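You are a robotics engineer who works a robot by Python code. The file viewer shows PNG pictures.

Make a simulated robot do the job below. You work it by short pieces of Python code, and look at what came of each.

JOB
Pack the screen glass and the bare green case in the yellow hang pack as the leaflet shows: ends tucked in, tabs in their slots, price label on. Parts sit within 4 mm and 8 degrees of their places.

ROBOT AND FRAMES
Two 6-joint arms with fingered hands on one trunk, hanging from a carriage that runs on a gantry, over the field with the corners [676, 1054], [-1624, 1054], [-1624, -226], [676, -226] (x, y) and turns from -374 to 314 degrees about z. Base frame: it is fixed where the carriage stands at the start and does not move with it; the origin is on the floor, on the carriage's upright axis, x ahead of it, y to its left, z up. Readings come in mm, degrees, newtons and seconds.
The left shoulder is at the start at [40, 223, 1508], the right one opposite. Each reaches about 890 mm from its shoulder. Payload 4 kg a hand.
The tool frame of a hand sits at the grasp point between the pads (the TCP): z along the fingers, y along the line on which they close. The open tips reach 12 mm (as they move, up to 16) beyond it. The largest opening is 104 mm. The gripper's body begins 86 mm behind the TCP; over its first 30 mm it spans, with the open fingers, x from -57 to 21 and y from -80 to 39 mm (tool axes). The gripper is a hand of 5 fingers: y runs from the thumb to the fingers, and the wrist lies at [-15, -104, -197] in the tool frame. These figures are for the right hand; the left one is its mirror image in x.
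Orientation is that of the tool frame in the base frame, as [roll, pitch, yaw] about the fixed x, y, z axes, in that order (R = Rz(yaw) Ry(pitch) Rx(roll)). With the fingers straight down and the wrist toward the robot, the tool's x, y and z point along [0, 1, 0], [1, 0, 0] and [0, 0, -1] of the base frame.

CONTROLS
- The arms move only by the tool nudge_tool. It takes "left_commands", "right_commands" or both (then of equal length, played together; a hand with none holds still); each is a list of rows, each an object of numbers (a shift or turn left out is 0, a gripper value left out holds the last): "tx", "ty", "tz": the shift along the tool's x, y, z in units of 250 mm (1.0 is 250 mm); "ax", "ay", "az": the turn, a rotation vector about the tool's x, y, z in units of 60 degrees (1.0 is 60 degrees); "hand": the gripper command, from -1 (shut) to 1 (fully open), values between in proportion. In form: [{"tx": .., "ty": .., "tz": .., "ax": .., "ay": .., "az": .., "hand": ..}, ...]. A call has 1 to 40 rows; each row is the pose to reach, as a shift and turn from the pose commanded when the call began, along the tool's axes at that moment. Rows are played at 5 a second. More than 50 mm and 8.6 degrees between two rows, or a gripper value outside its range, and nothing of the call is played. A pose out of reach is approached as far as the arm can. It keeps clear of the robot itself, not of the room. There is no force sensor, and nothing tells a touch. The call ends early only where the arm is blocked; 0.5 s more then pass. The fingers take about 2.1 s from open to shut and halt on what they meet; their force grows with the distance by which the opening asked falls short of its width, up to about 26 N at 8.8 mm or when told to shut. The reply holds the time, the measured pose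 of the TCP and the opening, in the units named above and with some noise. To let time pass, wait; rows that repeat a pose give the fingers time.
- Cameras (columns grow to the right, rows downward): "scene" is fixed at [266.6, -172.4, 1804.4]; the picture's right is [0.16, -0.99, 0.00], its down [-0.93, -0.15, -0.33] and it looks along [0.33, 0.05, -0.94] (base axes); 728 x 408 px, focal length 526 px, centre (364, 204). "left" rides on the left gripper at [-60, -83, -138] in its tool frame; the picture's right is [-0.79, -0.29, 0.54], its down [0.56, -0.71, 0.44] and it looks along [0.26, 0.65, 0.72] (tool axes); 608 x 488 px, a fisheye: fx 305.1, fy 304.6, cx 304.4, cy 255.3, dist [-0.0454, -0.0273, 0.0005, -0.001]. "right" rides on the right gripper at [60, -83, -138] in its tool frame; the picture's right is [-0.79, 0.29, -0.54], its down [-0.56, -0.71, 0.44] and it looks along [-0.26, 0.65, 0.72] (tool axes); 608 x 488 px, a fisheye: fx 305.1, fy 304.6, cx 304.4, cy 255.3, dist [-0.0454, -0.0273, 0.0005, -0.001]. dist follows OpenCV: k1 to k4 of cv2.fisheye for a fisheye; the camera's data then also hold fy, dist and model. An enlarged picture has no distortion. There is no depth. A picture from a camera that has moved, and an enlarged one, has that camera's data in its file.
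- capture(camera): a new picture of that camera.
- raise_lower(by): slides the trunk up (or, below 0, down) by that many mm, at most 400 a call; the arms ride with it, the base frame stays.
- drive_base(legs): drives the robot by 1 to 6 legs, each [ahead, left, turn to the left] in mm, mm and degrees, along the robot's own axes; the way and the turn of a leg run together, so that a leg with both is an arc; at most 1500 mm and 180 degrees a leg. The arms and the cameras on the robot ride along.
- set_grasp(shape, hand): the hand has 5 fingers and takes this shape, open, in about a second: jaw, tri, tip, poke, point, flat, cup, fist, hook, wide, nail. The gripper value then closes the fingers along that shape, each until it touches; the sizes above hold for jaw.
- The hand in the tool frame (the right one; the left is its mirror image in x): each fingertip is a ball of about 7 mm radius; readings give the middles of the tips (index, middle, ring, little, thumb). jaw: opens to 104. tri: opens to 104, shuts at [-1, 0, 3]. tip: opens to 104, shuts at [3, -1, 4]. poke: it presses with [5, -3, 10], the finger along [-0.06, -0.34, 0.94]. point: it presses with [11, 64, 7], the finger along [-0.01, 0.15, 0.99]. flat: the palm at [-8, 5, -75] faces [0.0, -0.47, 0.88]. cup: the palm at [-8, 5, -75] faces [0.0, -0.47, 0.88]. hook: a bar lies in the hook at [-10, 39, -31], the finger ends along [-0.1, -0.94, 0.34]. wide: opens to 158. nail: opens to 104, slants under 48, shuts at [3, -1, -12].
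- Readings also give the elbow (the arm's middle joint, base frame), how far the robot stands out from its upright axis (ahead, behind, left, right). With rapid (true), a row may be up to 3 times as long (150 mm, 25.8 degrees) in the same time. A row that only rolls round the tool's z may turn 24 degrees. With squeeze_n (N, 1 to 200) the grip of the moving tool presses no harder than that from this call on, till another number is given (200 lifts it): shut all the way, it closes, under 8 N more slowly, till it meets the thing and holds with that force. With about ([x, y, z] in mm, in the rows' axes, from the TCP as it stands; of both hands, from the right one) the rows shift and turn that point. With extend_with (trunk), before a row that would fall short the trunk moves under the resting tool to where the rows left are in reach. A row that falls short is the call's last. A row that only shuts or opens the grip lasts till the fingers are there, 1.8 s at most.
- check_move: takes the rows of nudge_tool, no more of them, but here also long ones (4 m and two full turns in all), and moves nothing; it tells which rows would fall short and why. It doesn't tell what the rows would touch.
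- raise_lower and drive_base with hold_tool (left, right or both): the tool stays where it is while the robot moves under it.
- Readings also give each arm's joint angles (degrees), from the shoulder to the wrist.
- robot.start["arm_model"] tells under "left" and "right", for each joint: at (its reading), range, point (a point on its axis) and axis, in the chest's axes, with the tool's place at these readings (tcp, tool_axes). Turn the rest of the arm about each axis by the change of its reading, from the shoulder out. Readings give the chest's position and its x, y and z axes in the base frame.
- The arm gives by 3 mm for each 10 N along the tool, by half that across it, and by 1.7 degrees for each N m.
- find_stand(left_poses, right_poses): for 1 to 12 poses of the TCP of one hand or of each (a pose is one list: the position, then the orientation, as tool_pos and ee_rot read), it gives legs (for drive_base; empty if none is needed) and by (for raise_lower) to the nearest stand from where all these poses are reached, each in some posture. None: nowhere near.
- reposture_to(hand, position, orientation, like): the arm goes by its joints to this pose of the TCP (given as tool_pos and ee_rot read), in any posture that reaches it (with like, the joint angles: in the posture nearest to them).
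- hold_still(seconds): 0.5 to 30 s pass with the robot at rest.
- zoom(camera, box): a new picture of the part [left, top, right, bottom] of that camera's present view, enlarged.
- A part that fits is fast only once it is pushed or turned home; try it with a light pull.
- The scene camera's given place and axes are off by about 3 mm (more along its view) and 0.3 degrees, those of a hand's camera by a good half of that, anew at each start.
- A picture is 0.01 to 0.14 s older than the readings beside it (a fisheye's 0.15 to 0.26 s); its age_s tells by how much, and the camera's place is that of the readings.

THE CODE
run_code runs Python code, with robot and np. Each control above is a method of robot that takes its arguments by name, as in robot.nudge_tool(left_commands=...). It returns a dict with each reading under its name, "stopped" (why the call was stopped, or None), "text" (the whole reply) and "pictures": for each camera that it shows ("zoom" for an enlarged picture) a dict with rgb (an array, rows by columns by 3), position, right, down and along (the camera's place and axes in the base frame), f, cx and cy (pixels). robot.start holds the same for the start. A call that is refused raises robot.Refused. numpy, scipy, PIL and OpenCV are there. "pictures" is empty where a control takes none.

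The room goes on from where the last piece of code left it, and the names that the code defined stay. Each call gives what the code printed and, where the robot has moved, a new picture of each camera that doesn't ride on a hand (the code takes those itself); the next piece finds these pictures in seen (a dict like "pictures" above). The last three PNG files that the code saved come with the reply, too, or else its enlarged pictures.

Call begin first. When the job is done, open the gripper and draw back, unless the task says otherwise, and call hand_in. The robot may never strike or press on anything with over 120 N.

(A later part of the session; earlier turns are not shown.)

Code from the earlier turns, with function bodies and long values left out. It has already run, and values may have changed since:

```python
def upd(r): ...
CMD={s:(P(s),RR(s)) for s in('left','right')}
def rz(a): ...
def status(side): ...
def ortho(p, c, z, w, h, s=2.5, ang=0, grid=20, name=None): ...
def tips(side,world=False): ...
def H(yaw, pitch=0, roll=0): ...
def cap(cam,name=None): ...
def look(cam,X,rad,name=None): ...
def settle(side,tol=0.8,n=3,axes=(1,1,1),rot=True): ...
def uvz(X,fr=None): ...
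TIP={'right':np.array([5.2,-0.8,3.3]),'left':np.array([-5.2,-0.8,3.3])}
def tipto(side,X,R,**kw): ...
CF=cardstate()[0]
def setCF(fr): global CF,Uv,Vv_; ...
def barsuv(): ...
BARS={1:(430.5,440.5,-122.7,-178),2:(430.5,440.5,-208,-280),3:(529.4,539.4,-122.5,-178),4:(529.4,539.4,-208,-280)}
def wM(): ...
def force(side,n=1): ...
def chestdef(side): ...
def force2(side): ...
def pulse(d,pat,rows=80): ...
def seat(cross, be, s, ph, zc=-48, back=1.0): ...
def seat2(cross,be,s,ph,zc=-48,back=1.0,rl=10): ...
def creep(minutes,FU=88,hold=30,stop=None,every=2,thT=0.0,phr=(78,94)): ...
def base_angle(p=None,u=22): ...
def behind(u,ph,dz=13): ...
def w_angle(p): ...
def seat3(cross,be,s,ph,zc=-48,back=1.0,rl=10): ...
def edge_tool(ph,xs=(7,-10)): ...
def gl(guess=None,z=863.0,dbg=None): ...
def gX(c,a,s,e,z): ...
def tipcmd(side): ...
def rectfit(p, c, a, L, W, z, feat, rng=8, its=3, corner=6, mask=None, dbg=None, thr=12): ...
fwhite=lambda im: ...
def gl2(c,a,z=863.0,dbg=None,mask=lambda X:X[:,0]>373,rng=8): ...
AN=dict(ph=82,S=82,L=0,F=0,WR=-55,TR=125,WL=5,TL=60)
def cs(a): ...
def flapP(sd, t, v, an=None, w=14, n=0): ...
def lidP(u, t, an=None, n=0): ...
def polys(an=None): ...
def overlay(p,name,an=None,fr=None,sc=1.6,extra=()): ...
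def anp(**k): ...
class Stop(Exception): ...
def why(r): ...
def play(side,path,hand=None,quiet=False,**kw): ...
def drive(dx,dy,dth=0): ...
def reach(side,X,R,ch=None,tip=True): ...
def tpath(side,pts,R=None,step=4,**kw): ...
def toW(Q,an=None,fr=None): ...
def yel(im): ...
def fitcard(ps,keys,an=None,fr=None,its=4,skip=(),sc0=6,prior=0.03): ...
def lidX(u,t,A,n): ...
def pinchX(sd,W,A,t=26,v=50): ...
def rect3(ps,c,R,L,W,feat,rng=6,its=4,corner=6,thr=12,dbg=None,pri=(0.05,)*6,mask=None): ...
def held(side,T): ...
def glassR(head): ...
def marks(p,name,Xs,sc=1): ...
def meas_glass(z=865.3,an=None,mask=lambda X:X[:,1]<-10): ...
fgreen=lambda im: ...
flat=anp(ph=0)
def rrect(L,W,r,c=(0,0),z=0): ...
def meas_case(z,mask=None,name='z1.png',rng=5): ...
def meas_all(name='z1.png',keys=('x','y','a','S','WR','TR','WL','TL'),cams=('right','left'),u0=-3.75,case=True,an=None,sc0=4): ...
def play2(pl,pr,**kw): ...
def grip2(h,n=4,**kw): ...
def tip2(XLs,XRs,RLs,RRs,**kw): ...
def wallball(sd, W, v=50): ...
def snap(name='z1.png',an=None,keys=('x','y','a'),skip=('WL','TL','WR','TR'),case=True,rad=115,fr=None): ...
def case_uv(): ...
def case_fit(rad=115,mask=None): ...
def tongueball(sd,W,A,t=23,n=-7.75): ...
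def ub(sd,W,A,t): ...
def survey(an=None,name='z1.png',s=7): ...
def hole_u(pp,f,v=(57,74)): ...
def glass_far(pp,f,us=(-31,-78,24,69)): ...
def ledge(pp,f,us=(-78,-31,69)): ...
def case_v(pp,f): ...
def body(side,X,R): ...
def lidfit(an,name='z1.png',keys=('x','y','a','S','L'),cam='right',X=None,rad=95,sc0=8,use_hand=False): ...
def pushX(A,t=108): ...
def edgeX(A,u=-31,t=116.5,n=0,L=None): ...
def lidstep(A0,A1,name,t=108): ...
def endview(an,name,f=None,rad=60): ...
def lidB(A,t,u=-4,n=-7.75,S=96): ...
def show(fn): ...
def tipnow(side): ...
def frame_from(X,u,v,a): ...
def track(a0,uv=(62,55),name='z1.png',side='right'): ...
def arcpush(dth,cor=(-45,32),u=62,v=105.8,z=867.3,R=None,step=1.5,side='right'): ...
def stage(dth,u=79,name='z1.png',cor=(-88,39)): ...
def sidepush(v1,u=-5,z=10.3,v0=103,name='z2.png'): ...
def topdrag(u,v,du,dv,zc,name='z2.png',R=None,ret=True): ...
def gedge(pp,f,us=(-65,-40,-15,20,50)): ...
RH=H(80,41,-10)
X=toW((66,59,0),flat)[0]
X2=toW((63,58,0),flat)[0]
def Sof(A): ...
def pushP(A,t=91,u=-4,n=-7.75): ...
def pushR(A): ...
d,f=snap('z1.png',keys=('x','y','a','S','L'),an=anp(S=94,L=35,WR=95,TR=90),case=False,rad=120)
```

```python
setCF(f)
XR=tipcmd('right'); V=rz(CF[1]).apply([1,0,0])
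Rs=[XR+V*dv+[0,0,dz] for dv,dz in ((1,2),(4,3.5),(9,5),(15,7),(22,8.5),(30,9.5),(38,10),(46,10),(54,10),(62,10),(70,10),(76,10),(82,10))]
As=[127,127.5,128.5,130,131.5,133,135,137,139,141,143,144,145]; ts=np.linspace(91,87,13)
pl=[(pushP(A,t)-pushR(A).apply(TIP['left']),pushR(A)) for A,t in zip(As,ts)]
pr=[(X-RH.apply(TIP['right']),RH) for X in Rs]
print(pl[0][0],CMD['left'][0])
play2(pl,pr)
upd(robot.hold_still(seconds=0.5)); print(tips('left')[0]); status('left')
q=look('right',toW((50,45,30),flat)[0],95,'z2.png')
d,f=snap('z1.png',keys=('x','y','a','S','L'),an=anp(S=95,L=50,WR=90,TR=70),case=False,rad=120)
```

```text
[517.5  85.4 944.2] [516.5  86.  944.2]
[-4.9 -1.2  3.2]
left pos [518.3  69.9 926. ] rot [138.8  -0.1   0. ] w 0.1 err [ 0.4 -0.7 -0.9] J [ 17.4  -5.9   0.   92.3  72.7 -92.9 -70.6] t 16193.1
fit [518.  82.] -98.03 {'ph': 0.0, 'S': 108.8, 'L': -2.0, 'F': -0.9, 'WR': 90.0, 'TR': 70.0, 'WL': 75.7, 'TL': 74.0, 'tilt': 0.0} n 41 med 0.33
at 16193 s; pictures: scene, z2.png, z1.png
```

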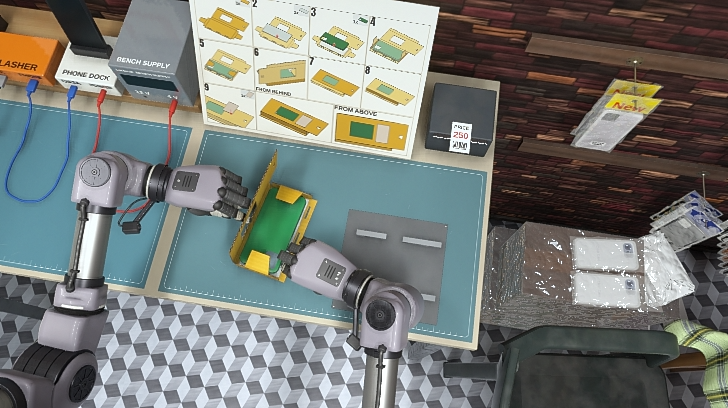

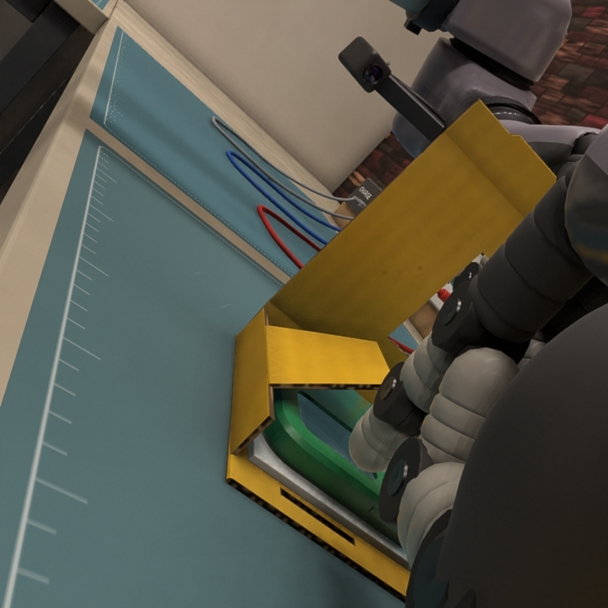

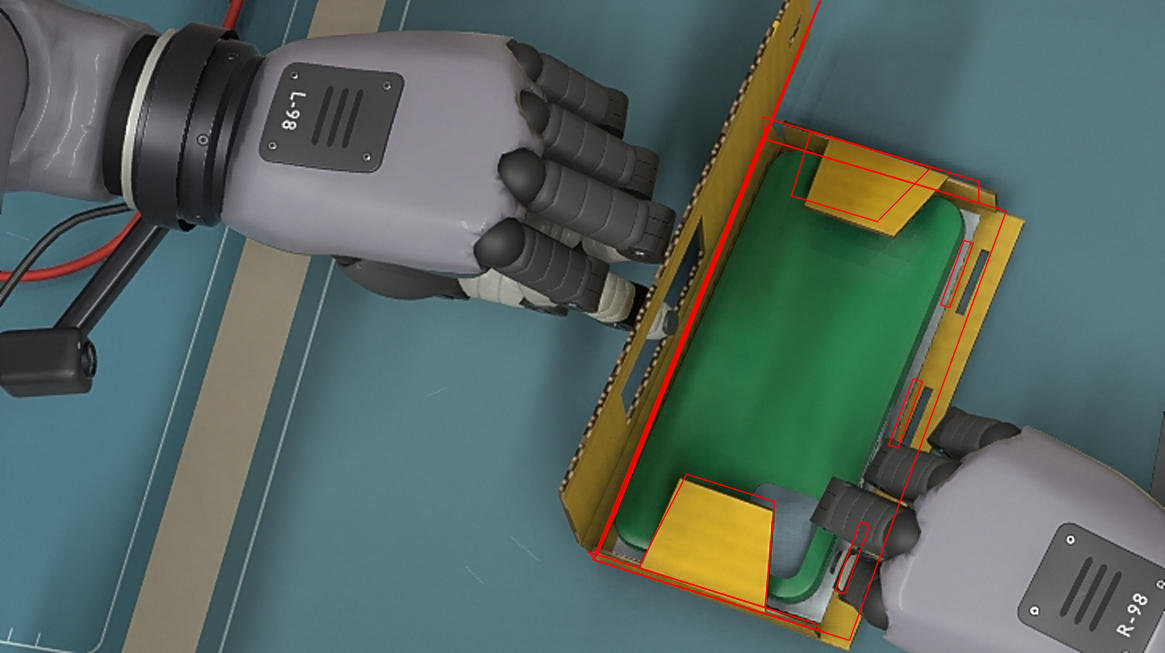

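```python
XL=tipcmd('left'); tpath('left',[XL+[0,25,0],XL+[0,110,25]],step=6)
XR=tipcmd('right'); tpath('right',[XR+[0,-15,15],XR+[20,-60,55]],step=8)
RH=H(90,20); tipto('right',[520,-130,985],RH,step=15); upd(robot.hold_still(seconds=0.6))
fr=(np.array([517.,78.]),-99.)
d,f=snap('z1.png',keys=('x','y','a','S','L','WR','TR'),skip=('TL',),an=anp(S=75,L=15,WR=85,TR=68),case=False,rad=130,fr=fr); setCF(f); AN.update(d)
d,f=survey(name='z2.png'); print(hole_u(survey.p,f),ledge(survey.p,f),case_v(survey.p,f))
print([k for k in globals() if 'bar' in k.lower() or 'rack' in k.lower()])
pr=cap('right','z3.png')
```

```text
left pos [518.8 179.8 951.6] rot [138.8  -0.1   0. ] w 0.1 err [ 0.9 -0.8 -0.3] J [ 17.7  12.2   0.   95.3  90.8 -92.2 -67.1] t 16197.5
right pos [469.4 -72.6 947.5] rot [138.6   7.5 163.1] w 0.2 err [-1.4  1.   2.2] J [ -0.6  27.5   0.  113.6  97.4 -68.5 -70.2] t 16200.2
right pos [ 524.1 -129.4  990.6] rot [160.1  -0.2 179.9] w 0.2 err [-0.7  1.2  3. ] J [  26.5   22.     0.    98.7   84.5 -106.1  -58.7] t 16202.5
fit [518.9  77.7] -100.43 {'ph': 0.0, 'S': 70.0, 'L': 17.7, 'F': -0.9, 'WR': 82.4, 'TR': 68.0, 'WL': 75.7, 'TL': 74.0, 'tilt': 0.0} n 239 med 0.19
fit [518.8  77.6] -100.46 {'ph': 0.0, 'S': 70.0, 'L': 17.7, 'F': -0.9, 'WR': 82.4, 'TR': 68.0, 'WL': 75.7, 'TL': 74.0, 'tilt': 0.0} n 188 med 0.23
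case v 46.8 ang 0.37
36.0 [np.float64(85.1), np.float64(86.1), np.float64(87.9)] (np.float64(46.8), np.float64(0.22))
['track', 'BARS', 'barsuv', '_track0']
at 16203 s; pictures: scene, z1.png, z2.png, z3.png
```

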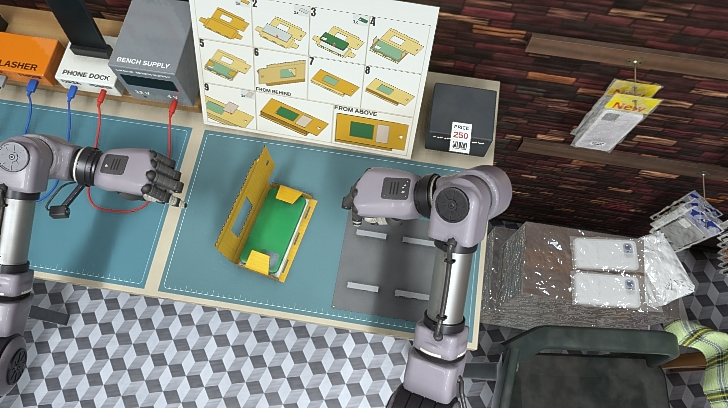

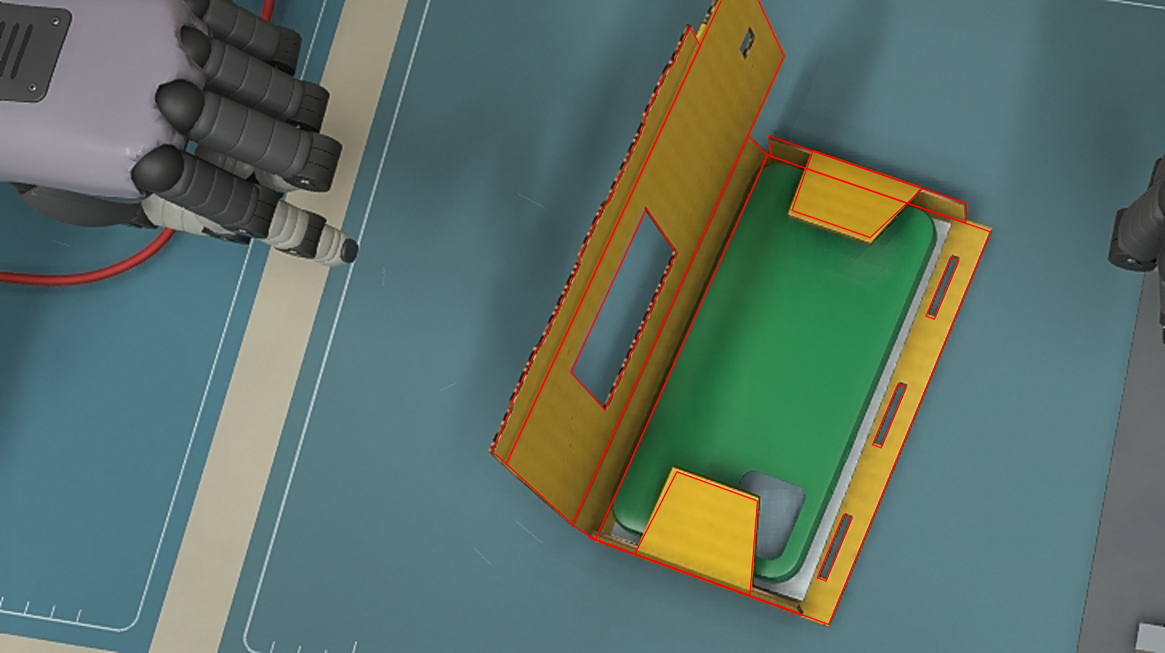

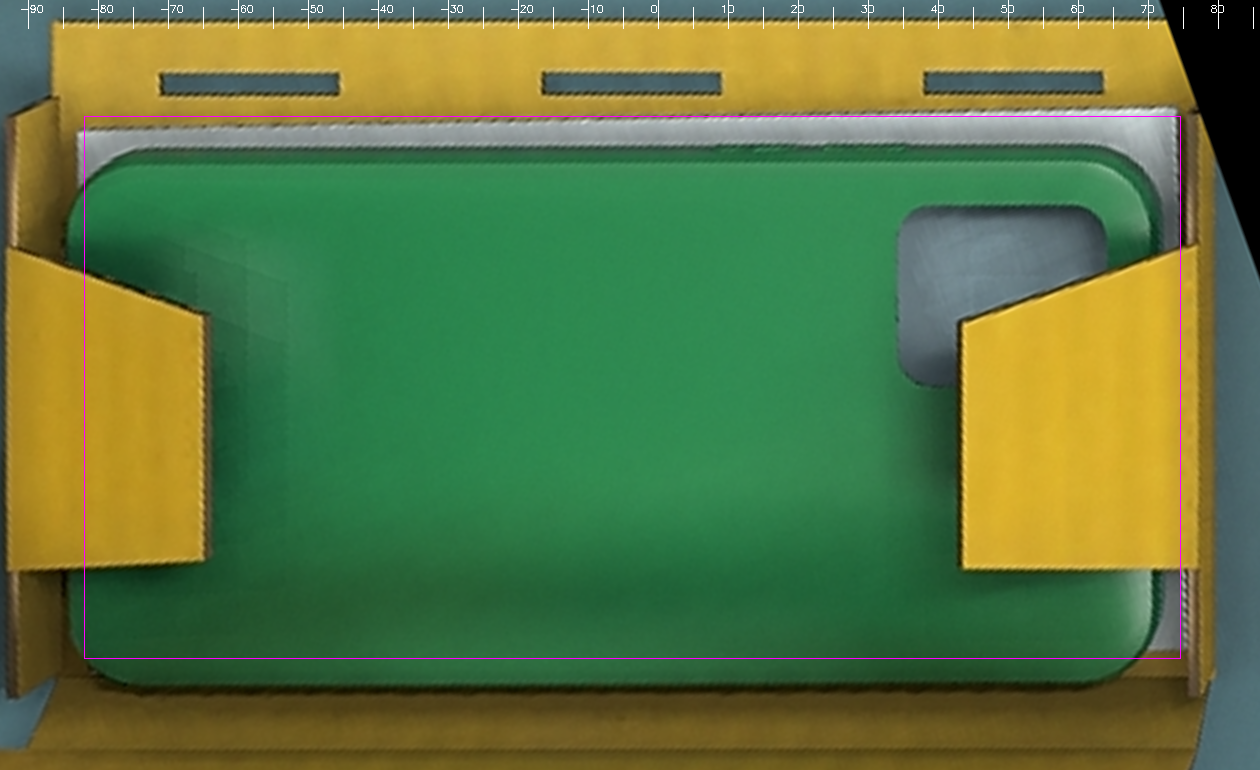

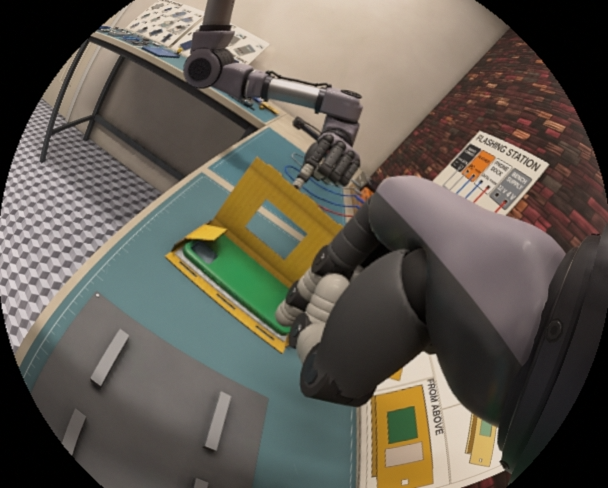

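```python
print(BARS); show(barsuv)
q=look('right',[480,-110,862],90,'z1.png')
ps=look('scene',[480,-130,862],130,'z2.png')
im=ortho(ps,[485,-110],862.7,120,220,4,ang=0,grid=10,name='z3.png')
```

```text
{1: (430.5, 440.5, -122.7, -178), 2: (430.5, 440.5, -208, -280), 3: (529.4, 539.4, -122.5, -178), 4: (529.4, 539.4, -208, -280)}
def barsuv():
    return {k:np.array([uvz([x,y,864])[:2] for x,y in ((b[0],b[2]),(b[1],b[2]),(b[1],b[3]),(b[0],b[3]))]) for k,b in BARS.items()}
at 16203 s; pictures: z1.png, z2.png, z3.png
```

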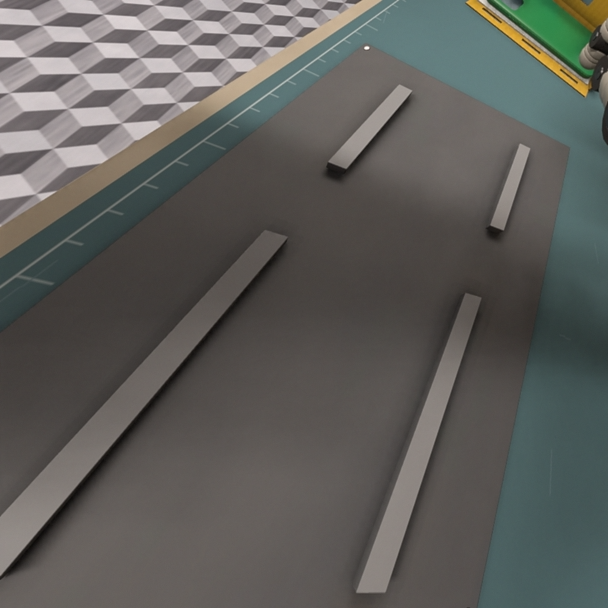

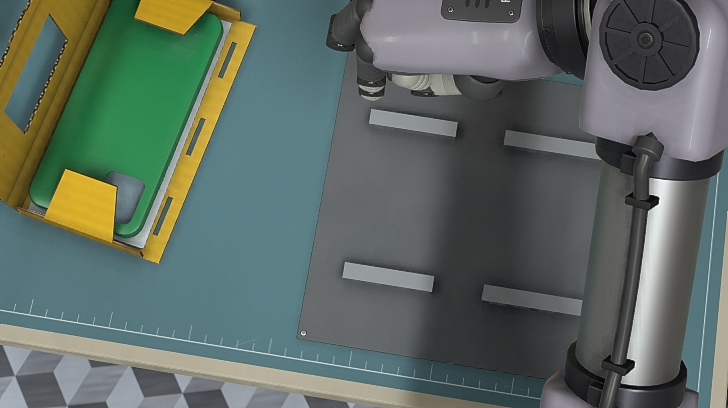

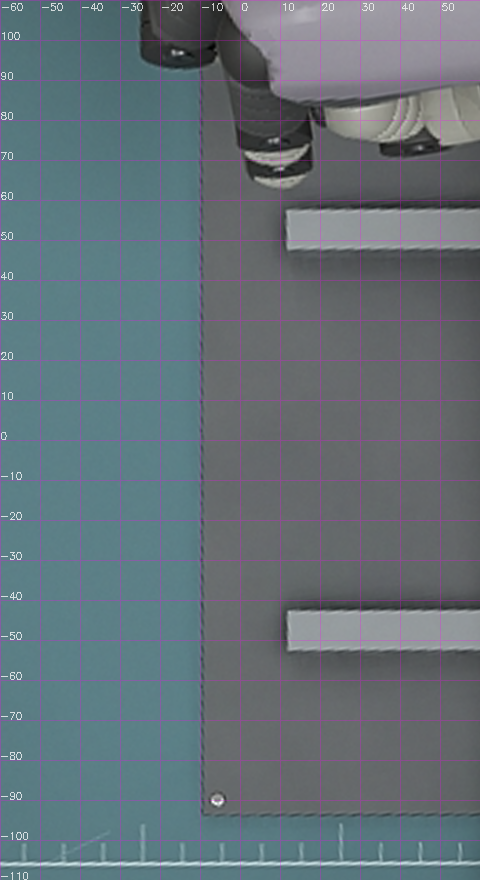

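```python
LH=H(-92,46)
tipto('left',[510,260,940],LH,step=20)
drive(0,-90,0)
X=toW((3,-20,26),flat)[0]; print(reach('left',X,LH),reach('left',[505,10,887.5],LH),body('left',X,LH))
tpath('left',[X+[0,25,15],X],LH,step=8); settle('left')
X1=toW((3,-6.7+52,26),flat)[0]
tpath('left',[X1],LH,step=1.6)
fr=(toW((0,52,0),flat)[0][:2],CF[1]+3)
d,f=snap('z1.png',keys=('x','y','a'),case=False,rad=130,fr=fr); setCF(f); print(uvz(tipnow('left')),toW([(-86,101.5,0),(78.5,101.5,0)],flat))
```

```text
left pos [516.4 263.4 942.2] rot [134.1  -0.1  -1.8] w 0.1 err [1.5 1.8 0.1] J [ 19.6  24.    0.   83.5 107.  -94.8 -76.9] t 16204.5
['robot x, y, heading: [32.0, 2.1, -0.8]', 'chest position: [32.5, 1.2, 1304.8]'] []
left pos [514.  173.3 941.2] rot [134.2  -0.1  -1.9] w 0.1 err [0. 0. 0.] J [ 19.6  23.9   0.   83.6 106.8 -94.8 -76.8] t 16206.1
right pos [ 522.1 -219.1  991.6] rot [160.1  -0.2 179.8] w 0.2 err [0. 0. 0.] J [  26.7   21.9    0.    98.5   84.4 -106.2  -58.8] t 16206.1
([21, 12, 0, 76, 95, -94, -83], 0.0) ([18, 1, 0, 83, 84, -92, -80], 0.0) {'cam': [470.0, 258.0, 926.0], 'thumbbase': [508.0, 200.0, 910.0], 'thumb': [520.0, 146.0, 899.0], 'wrist': [547.0, 313.0, 952.0], 'little': [582.0, 127.0, 946.0], 'knuck': [535.0, 107.0, 939.0]}
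left pos [526.4  98.7 889.1] rot [134.1  -0.1  -1.9] w 0.1 err [ 2.  -0.8 -0.5] J [ 21.2  12.    0.   76.2  94.6 -94.4 -82.9] t 16208.9
left pos [511.8  33.2 890.2] rot [134.2  -0.1  -1.9] w 0.1 err [-0.8 -2.1  0.6] J [ 17.9   3.9   0.   82.6  86.8 -92.4 -79.7] t 16218.2
fit [508.   25.8] -93.58 {'ph': 0.0, 'S': 70.0, 'L': 17.7, 'F': -0.9, 'WR': 82.4, 'TR': 68.0, 'WL': 75.7, 'TL': 74.0, 'tilt': 0.0} n 152 med 0.31
[  1.4  -5.7 888.1] [[587.5 -80.9 861.5]
 [423.3 -70.6 861.5]]
at 16218 s; pictures: scene, z1.png
```

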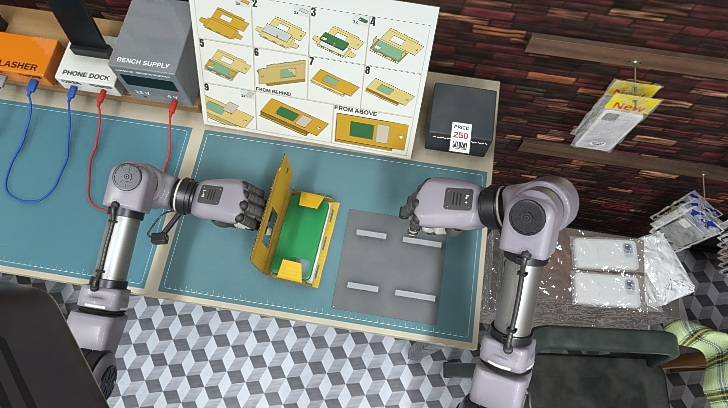

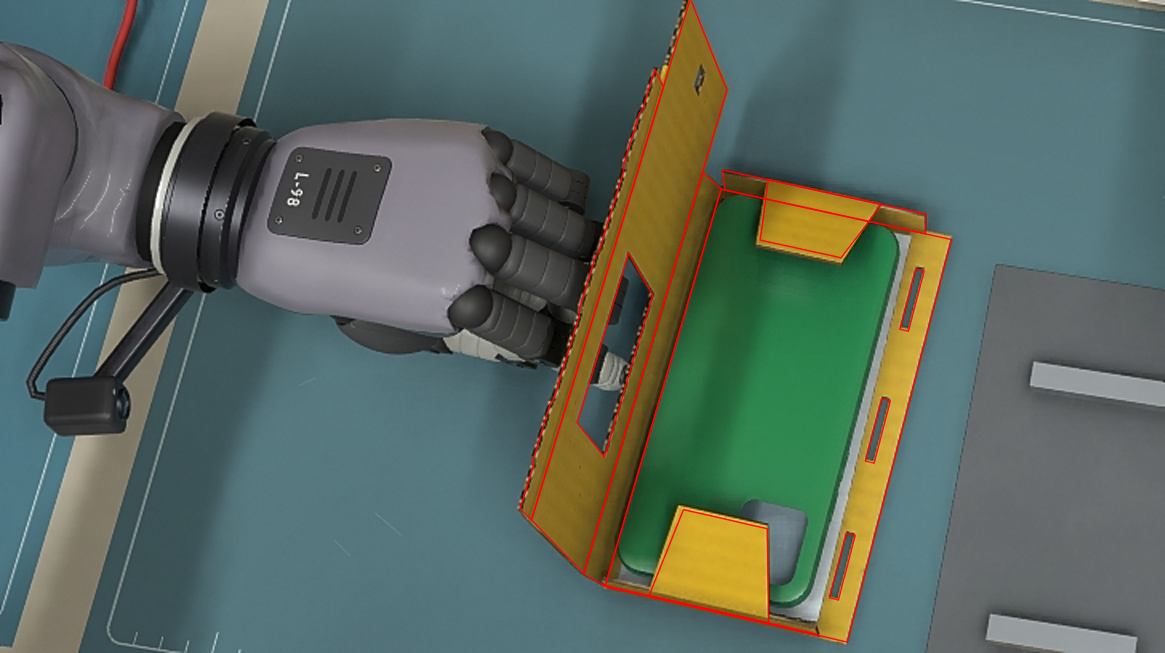

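```python
X=tipcmd('left')
tpath('left',[X+[-1,-27.5,0]],LH,step=1.2)
fr=(np.array([507.,1.5]),-90.3)
d,f=snap('z1.png',keys=('x','y','a','S','L'),case=False,rad=130,fr=fr); setCF(f); print(uvz(tipnow('left')),toW([(-86,101.5,0),(78.5,101.5,0)],flat))
```

```text
left pos [510.6   7.7 891.7] rot [134.2  -0.1  -1.9] w 0.1 err [-1.  -0.1  2.1] J [ 17.8   0.2   0.   83.1  83.2 -92.  -79.3] t 16223.3
fit [504.    1.2] -89.92 {'ph': 0.0, 'S': 75.4, 'L': 17.4, 'F': -0.9, 'WR': 82.4, 'TR': 68.0, 'WL': 75.7, 'TL': 74.0, 'tilt': 0.0} n 140 med 0.32
[ -1.8  -4.9 889.6] [[ 590.1 -100.1  861.5]
 [ 425.6 -100.4  861.5]]
at 16223 s; pictures: scene, z1.png
```

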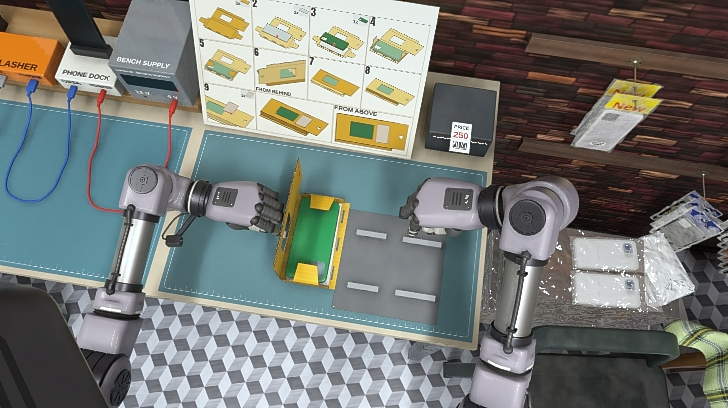

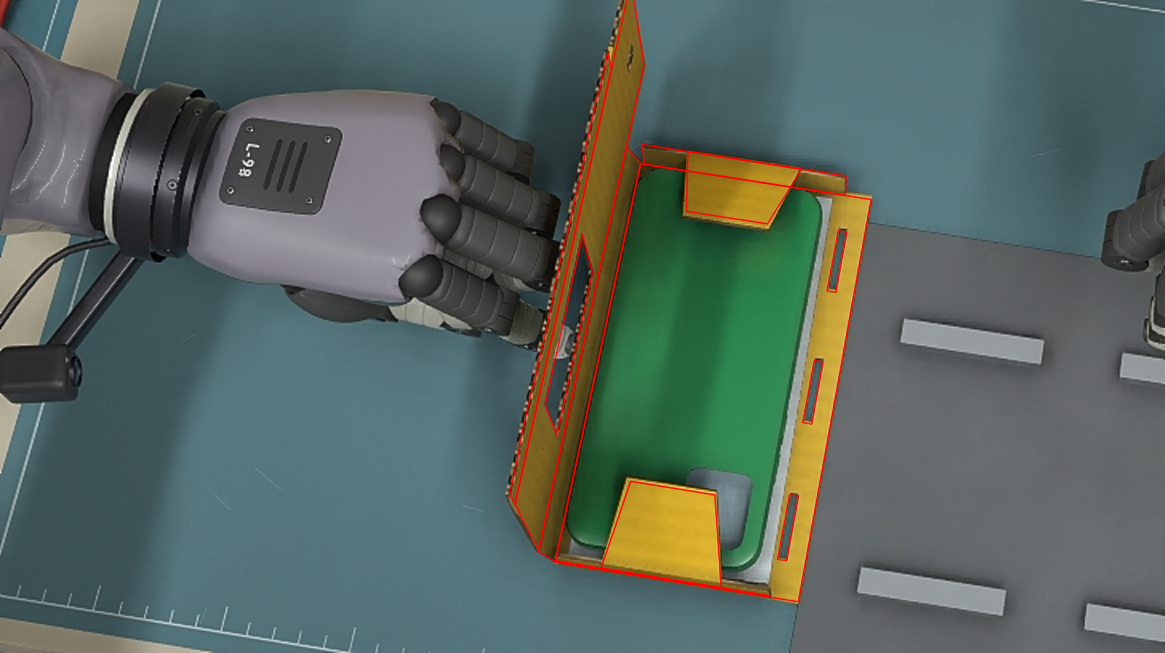

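```python
X=tipcmd('left'); tpath('left',[X+[0,20,3],X+[0,130,45]],LH,step=8)
drive(0,-42,0)
AN.update(S=70,L=17.7)
RH=H(90,30)
def topdrag(u,v,du,dv,zc,name='z2.png',R=None,ret=True):
    R=RH if R is None else R
    X=toW((u,v,0),flat)[0]; X2=toW((u+du,v+dv,0),flat)[0]
    tipto('right',[X[0],X[1]-10,915],R,step=12)
    tpath('right',[[X[0],X[1],zc+7]],R,step=4); settle('right',tol=0.6)
    tpath('right',[[X[0],X[1],zc]],R,step=1); upd(robot.hold_still(seconds=0.5)); a=uvz(tipnow('right')); print(a,tips('right')[0])
    tpath('right',[[X2[0],X2[1],zc]],R,step=0.6); upd(robot.hold_still(seconds=0.5)); print('moved',uvz(tipnow('right'))-a,tips('right')[0])
    tpath('right',[[X2[0],X2[1],zc+8],[X2[0],X2[1]-3,900]],R,step=2)
    if ret:
        tipto('right',toW((10,185,60),flat)[0],R,step=15)
        d,f=survey(name=name); print(hole_u(survey.p,f),ledge(survey.p,f),case_v(survey.p,f)); setCF(f); return d,f
d,f=topdrag(-5,47,2.5,2.0,878.7)
```

```text
left pos [509.7 136.7 936.6] rot [134.2  -0.1  -1.9] w 0.1 err [-1.9 -1.1  2. ] J [ 17.9  19.6   0.   87.2 102.7 -93.4 -75.1] t 16227.3
['robot x, y, heading: [26.1, -38.6, -1.4]', 'chest position: [32.6, -39.3, 1304.8]'] []
left pos [508.   95.7 938.1] rot [134.2  -0.1  -1.9] w 0.1 err [0. 0. 0.] J [ 17.9  19.6   0.   87.3 102.7 -93.4 -75. ] t 16228.7
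right pos [ 521.9 -260.7  990.6] rot [160.1  -0.2 179.8] w 0.2 err [0. 0. 0.] J [  26.7   21.9    0.    98.5   84.4 -106.2  -58.8] t 16228.7
right pos [515.4 -58.8 917.9] rot [150.2   0.2 180. ] w 0.2 err [ 1.5 -2.   0.4] J [  19.6   -8.3    0.    93.9   60.6 -100.6  -69.1] t 16233.1
right pos [513.4 -46.2 890. ] rot [150.2   0.2 180. ] w 0.2 err [-0.5  0.6  1.8] J [ 19.1  -9.5   0.   89.3  58.7 -98.1 -73.7] t 16235.2
right pos [515.5 -48.2 881.9] rot [150.1   0.3 179.9] w 0.2 err [ 1.6 -1.4  0.7] J [ 19.4  -9.1   0.   87.3  59.  -97.2 -75. ] t 16238.3
[ -6.6  48.2 879.6] [5.1 0.3 2.9]
right pos [513.8 -49.5 882. ] rot [150.2   0.3 179.9] w 0.2 err [ 2.4 -0.7  0.8] J [ 19.   -9.1   0.   88.   59.  -97.4 -74.8] t 16240.2
moved [ 1.8  1.5 -0.1] [ 4.7 -0.2  3.6]
right pos [511.7 -52.1 901.5] rot [150.2   0.2 180. ] w 0.2 err [ 0.3 -0.3 -1. ] J [ 18.9  -9.    0.   92.   59.5 -99.4 -71.5] t 16243.3
right pos [ 499.2 -186.   923. ] rot [150.2   0.3 179.9] w 0.2 err [ 0.1 -1.1 -1. ] J [ 17.9  13.3   0.   96.5  82.4 -98.9 -67.6] t 16245.7
fit [503.8   1.2] -90.08 {'ph': 0.0, 'S': 69.7, 'L': 17.7, 'F': -0.9, 'WR': 82.4, 'TR': 68.0, 'WL': 75.7, 'TL': 74.0, 'tilt': 0.0} n 188 med 0.28
case v 49.0 ang 0.42
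37.5 [np.float64(85.4), np.float64(86.4), np.float64(88.0)] (np.float64(48.9), np.float64(0.3))
at 16246 s; pictures: scene, z2.png
```

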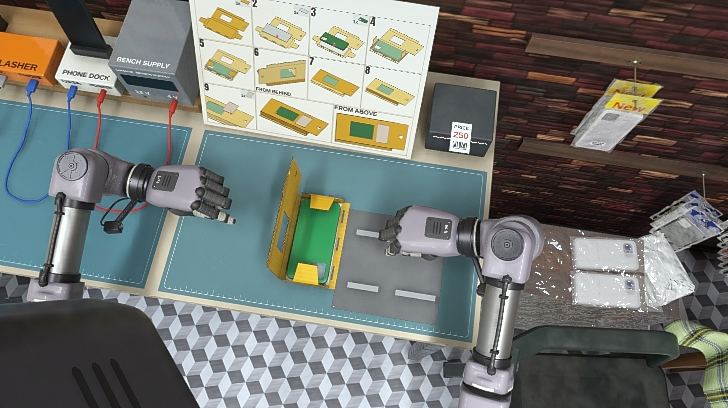

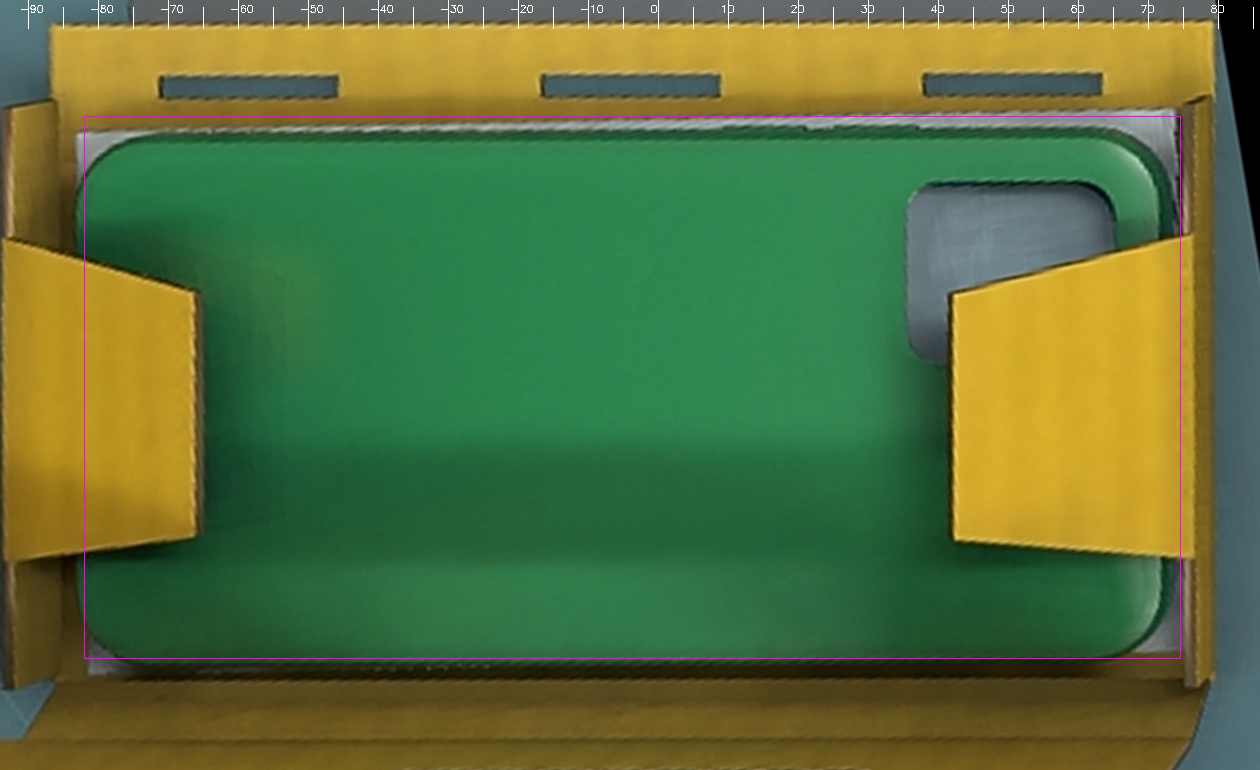

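```python
RH=H(80,41,-10)
X=toW((66,59,0),flat)[0]; print(reach('right',[X[0],X[1],877],RH))
tipto('right',[X[0],X[1]-50,925],RH,step=15)
tpath('right',[[X[0],X[1],902]],RH,step=6); settle('right',tol=0.7)
X2=toW((63,59,0),flat)[0]
tpath('right',[[X2[0],X2[1],884],[X2[0],X2[1],878.0]],RH,step=1.5)
def Sof(A): return min(94,70+(A-87.5)*0.7)
def pushP(A,t=68,u=-45,n=-7.75): return lidB(A,t,u,n=n,S=Sof(A))
def pushR(A): return H(-90,np.interp(A,[85,130,180],[48,43,39]))
for A in (88,130,160,180): print(A,reach('left',pushP(A),pushR(A)))
tipto('left',pushP(88,n=-40)+[0,0,5],pushR(88),step=15)
tpath('left',[(pushP(88,n=-13),pushR(88))],step=5); settle('left')
tpath('left',[(pushP(A),pushR(A)) for A in np.arange(88,124,5)],step=1.6)
upd(robot.hold_still(seconds=0.5))
q=look('right',toW((70,30,35),flat)[0],85,'z2.png')
d,f=snap('z1.png',keys=('x','y','a','S','L'),an=anp(S=94,L=31,WR=95,TR=90),case=False,rad=120)
```

```text
([-5, -6, 0, 111, 68, -80, -79], 0.0)
right pos [ 444.2 -109.9  927.9] rot [138.6   7.7 163.6] w 0.2 err [2.6 0.6 0.1] J [ -4.4   5.4   0.  119.1  76.8 -77.6 -69.2] t 16247.5
right pos [442.3 -60.3 904.4] rot [138.7   7.6 163.8] w 0.2 err [ 0.7  0.2 -0.4] J [ -5.   -6.5   0.  115.4  67.4 -81.6 -75. ] t 16249.9
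right pos [445.1 -61.3 882.4] rot [138.6   7.7 163.1] w 0.2 err [ 0.5 -0.8  1.6] J [ -5.   -5.9   0.  111.5  68.4 -79.4 -78.5] t 16254.5
88 ([24, 7, 0, 78, 91, -91, -77], 0.0)
130 ([24, 0, 0, 81, 80, -91, -75], 0.0)
160 ([25, -4, 0, 79, 74, -91, -77], 0.0)
180 ([25, -5, 0, 76, 71, -90, -79], 0.0)
left pos [555.1  44.2 933.2] rot [132.3   0.3  -0.3] w 0.1 err [ 1.4  1.  -1. ] J [ 25.2  10.7   0.   76.8  95.  -92.5 -77.6] t 16256.0
left pos [554.7  16.4 928. ] rot [132.3   0.3  -0.3] w 0.1 err [ 1.   0.2 -2.1] J [ 24.7   7.3   0.   77.6  91.6 -91.6 -77.5] t 16257.6
left pos [553.3 -26.6 928.7] rot [136.2  -0.3   0.2] w 0.1 err [-0.3  0.3  1.2] J [ 23.9   0.7   0.   81.9  81.4 -91.  -74.5] t 16265.0
fit [504.6   3.5] -89.78 {'ph': 0.0, 'S': 100.2, 'L': 23.6, 'F': -0.9, 'WR': 95.0, 'TR': 90.0, 'WL': 75.7, 'TL': 74.0, 'tilt': 0.0} n 78 med 0.18
at 16266 s; pictures: scene, z2.png, z1.png
```

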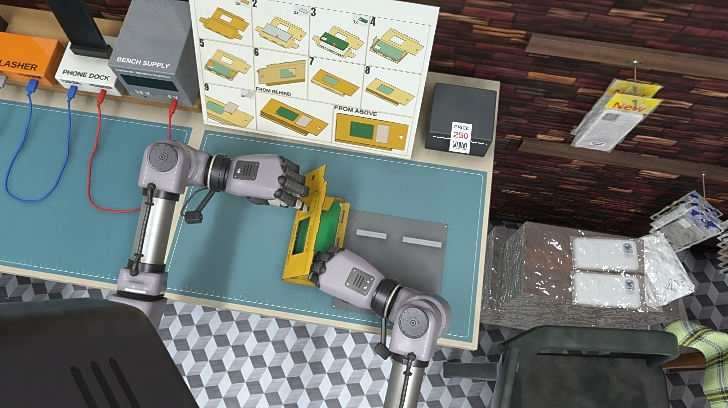

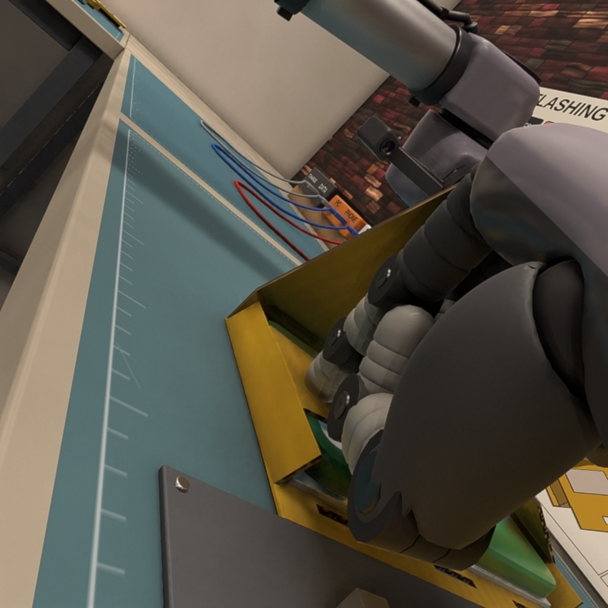

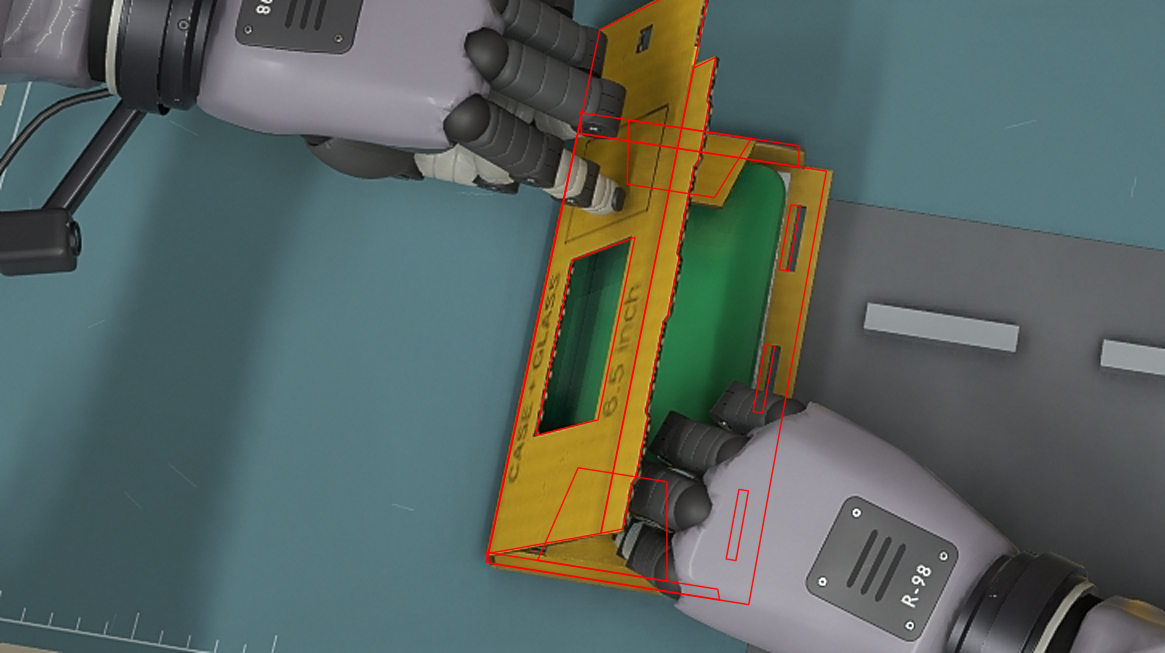

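```python
tpath('left',[(pushP(127),pushR(127))],step=1.5)
XR=tipcmd('right'); V=rz(CF[1]).apply([1,0,0])
Rs=[XR+V*dv+[0,0,dz] for dv,dz in ((0,1.5),(1,3),(3,4.5),(6,6),(10,7),(15,8),(22,9),(30,10),(38,11),(46,12),(54,13),(62,14),(70,15),(80,16),(90,17))]
As=[127,127,127.5,128,129,130,131,132.5,134,136,138,140,142,144,145]
pl=[(pushP(A)-pushR(A).apply(TIP['left']),pushR(A)) for A in As]
pr=[(X-RH.apply(TIP['right']),RH) for X in Rs]
play2(pl,pr)
upd(robot.hold_still(seconds=0.5)); print(tips('left')[0]); status('left')
q=look('right',toW((50,45,30),flat)[0],95,'z2.png')
d,f=snap('z1.png',keys=('x','y','a','S','L'),an=anp(S=95,L=50,WR=90,TR=70),case=False,rad=120)
```

```text
left pos [554.1 -30.6 928.7] rot [136.7  -0.3   0.2] w 0.1 err [ 0.5 -0.4  2.8] J [ 23.9   0.    0.   82.2  80.2 -91.1 -74.2] t 16266.6
[-6.3  2.1  3.6]
left pos [553.4 -42.5 918.6] rot [138.2  -0.4   0.1] w 0.1 err [-0.2  0.7  2.5] J [ 24.2  -2.2   0.   80.8  76.7 -91.1 -75.3] t 16270.6
fit [504.7   0.2] -90.05 {'ph': 0.0, 'S': 88.8, 'L': 56.0, 'F': -0.9, 'WR': 90.0, 'TR': 70.0, 'WL': 75.7, 'TL': 74.0, 'tilt': 0.0} n 68 med 0.23
at 16271 s; pictures: scene, z2.png, z1.png
```

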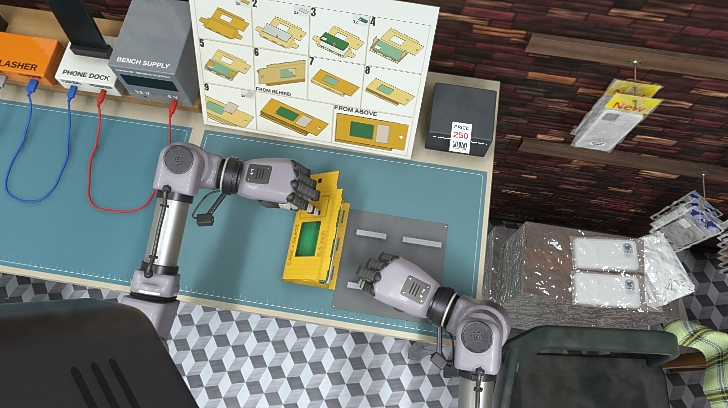

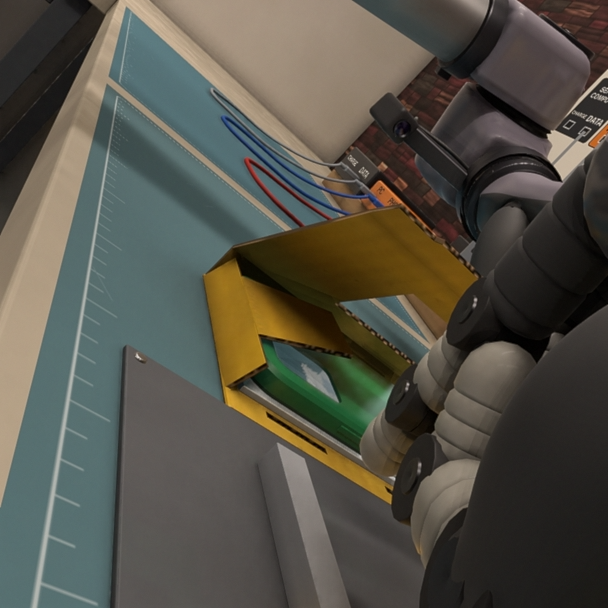

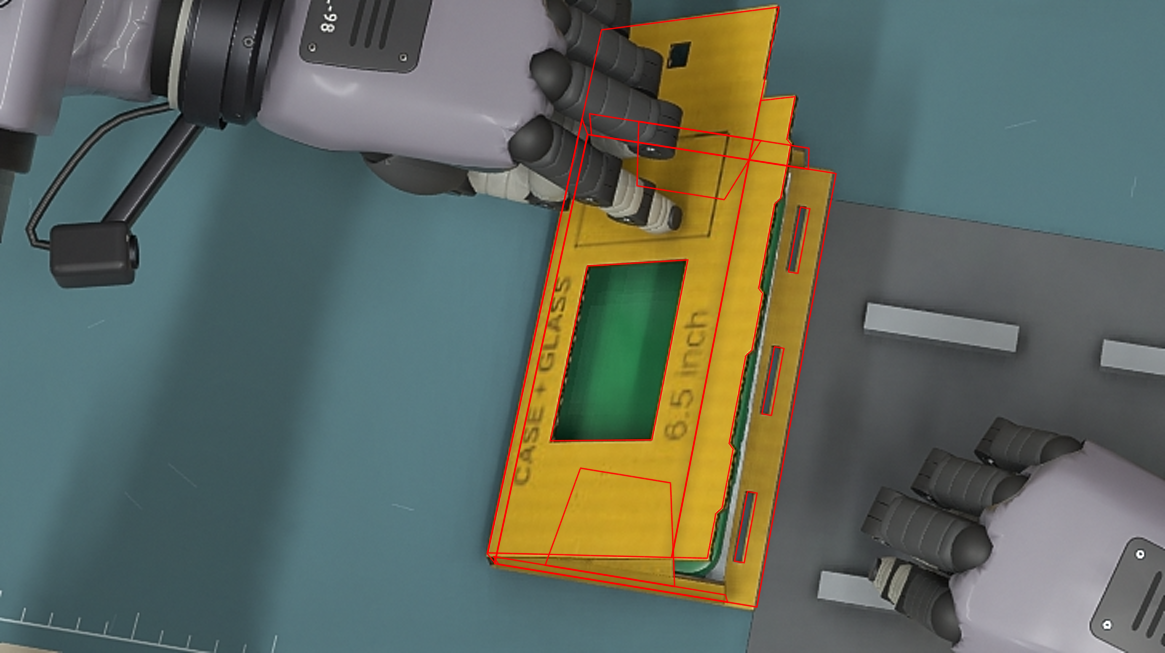

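```python
RH=H(90,38)
tipto('right',[590,-190,900],RH,step=12)
tpath('left',[(pushP(A),pushR(A)) for A in (150,155,160,165)],step=1.2)
upd(robot.hold_still(seconds=0.5)); print(tips('left')[0])
q=look('right',toW((-4,80,15),flat)[0],100,'z2.png'); q2=look('left',toW((0,10,15),flat)[0],100,'z3.png')
d,f=snap('z1.png',keys=('x','y','a','S','L'),an=anp(S=93,L=72,WR=90,TR=80),case=False,rad=120)
```

```text
right pos [ 596.4 -192.3  902.3] rot [141.9  -0.1 179.7] w 0.2 err [ 1.6 -0.9 -0. ] J [ 38.6  11.    0.   55.3  84.1 -98.1 -87.6] t 16273.8
left pos [553.7 -53.6 902.7] rot [139.5  -0.1   0.1] w 0.1 err [ 0.1 -0.3  1.7] J [ 24.6  -3.9   0.   78.1  73.6 -90.6 -77.1] t 16277.2
[-4.5 -1.8  2.1]
fit [504.6  -0.3] -90.29 {'ph': 0.0, 'S': 87.5, 'L': 74.2, 'F': -0.9, 'WR': 90.0, 'TR': 80.0, 'WL': 75.7, 'TL': 74.0, 'tilt': 0.0} n 64 med 0.33
at 16278 s; pictures: scene, z2.png, z3.png, z1.png
```

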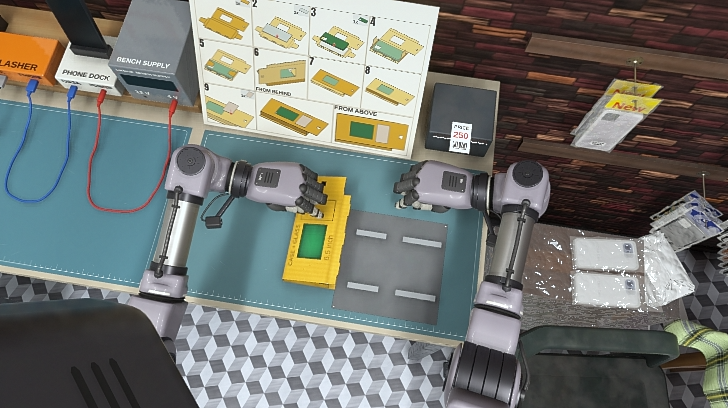

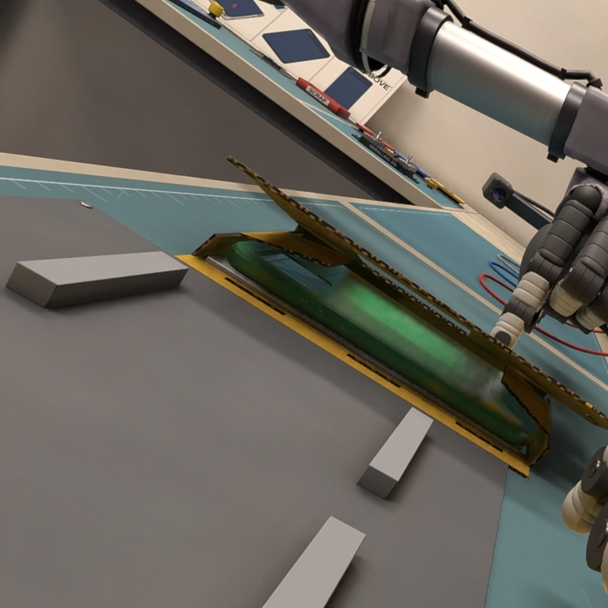

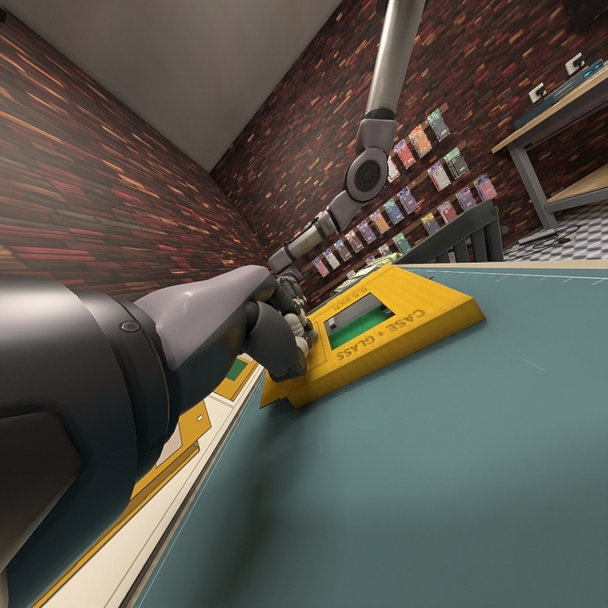

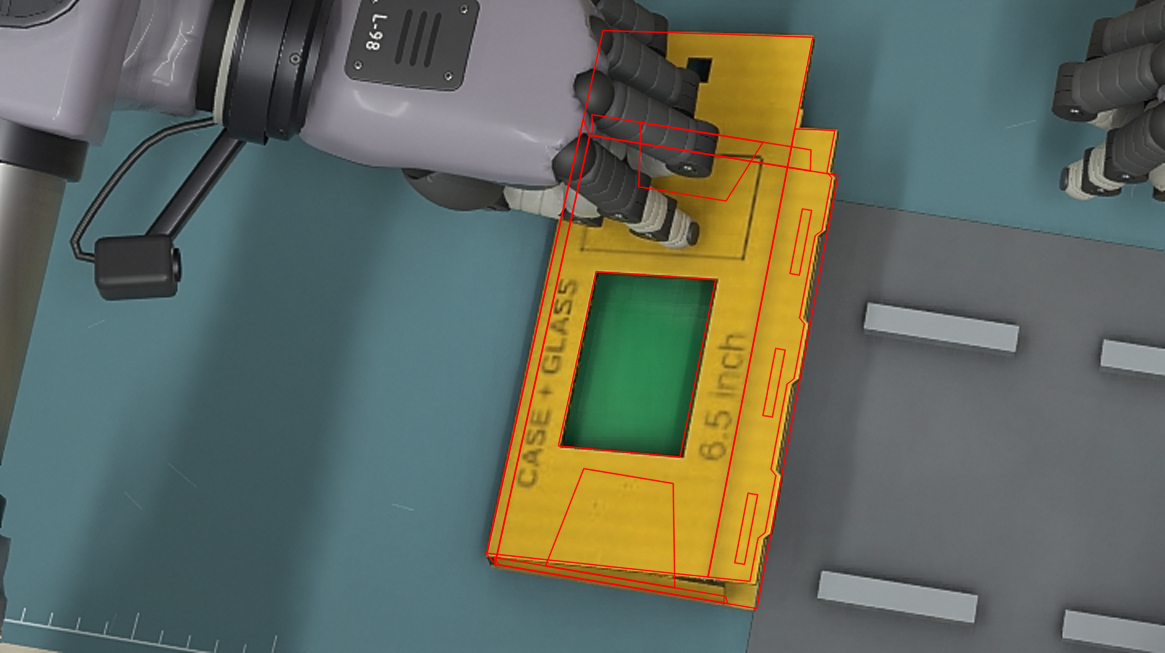

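```python
tpath('left',[(pushP(A),pushR(A)) for A in (170,174)],step=1.0)
upd(robot.hold_still(seconds=0.5)); print(tips('left')[0],uvz(tipnow('left')))
q=look('right',toW((-70,80,12),flat)[0],45,'z1.png')
tpath('left',[(pushP(A),pushR(A)) for A in (178,181)],step=1.0)
upd(robot.hold_still(seconds=0.5)); print(tips('left')[0],uvz(tipnow('left')))
q=look('right',toW((-70,80,12),flat)[0],45,'z2.png')
q=look('right',toW((-4,80,12),flat)[0],100,'z3.png')
```

```text
left pos [554.1 -56.1 894.6] rot [140.7  -0.4   0.5] w 0.1 err [ 0.5 -0.1  1.3] J [ 24.2  -4.6   0.   78.   71.8 -90.1 -77.8] t 16280.0
[-4.6  0.7  3.6] [-45.8  59.  892.1]
left pos [553.4 -58.9 889.3] rot [141.   -0.3   0.6] w 0.1 err [-0.2 -1.7  2.2] J [ 24.5  -4.9   0.   76.6  71.  -89.8 -78.7] t 16282.4
[-4.6 -0.6  2.4] [-45.1  61.3 887.1]
at 16283 s; pictures: scene, z1.png, z2.png, z3.png
```

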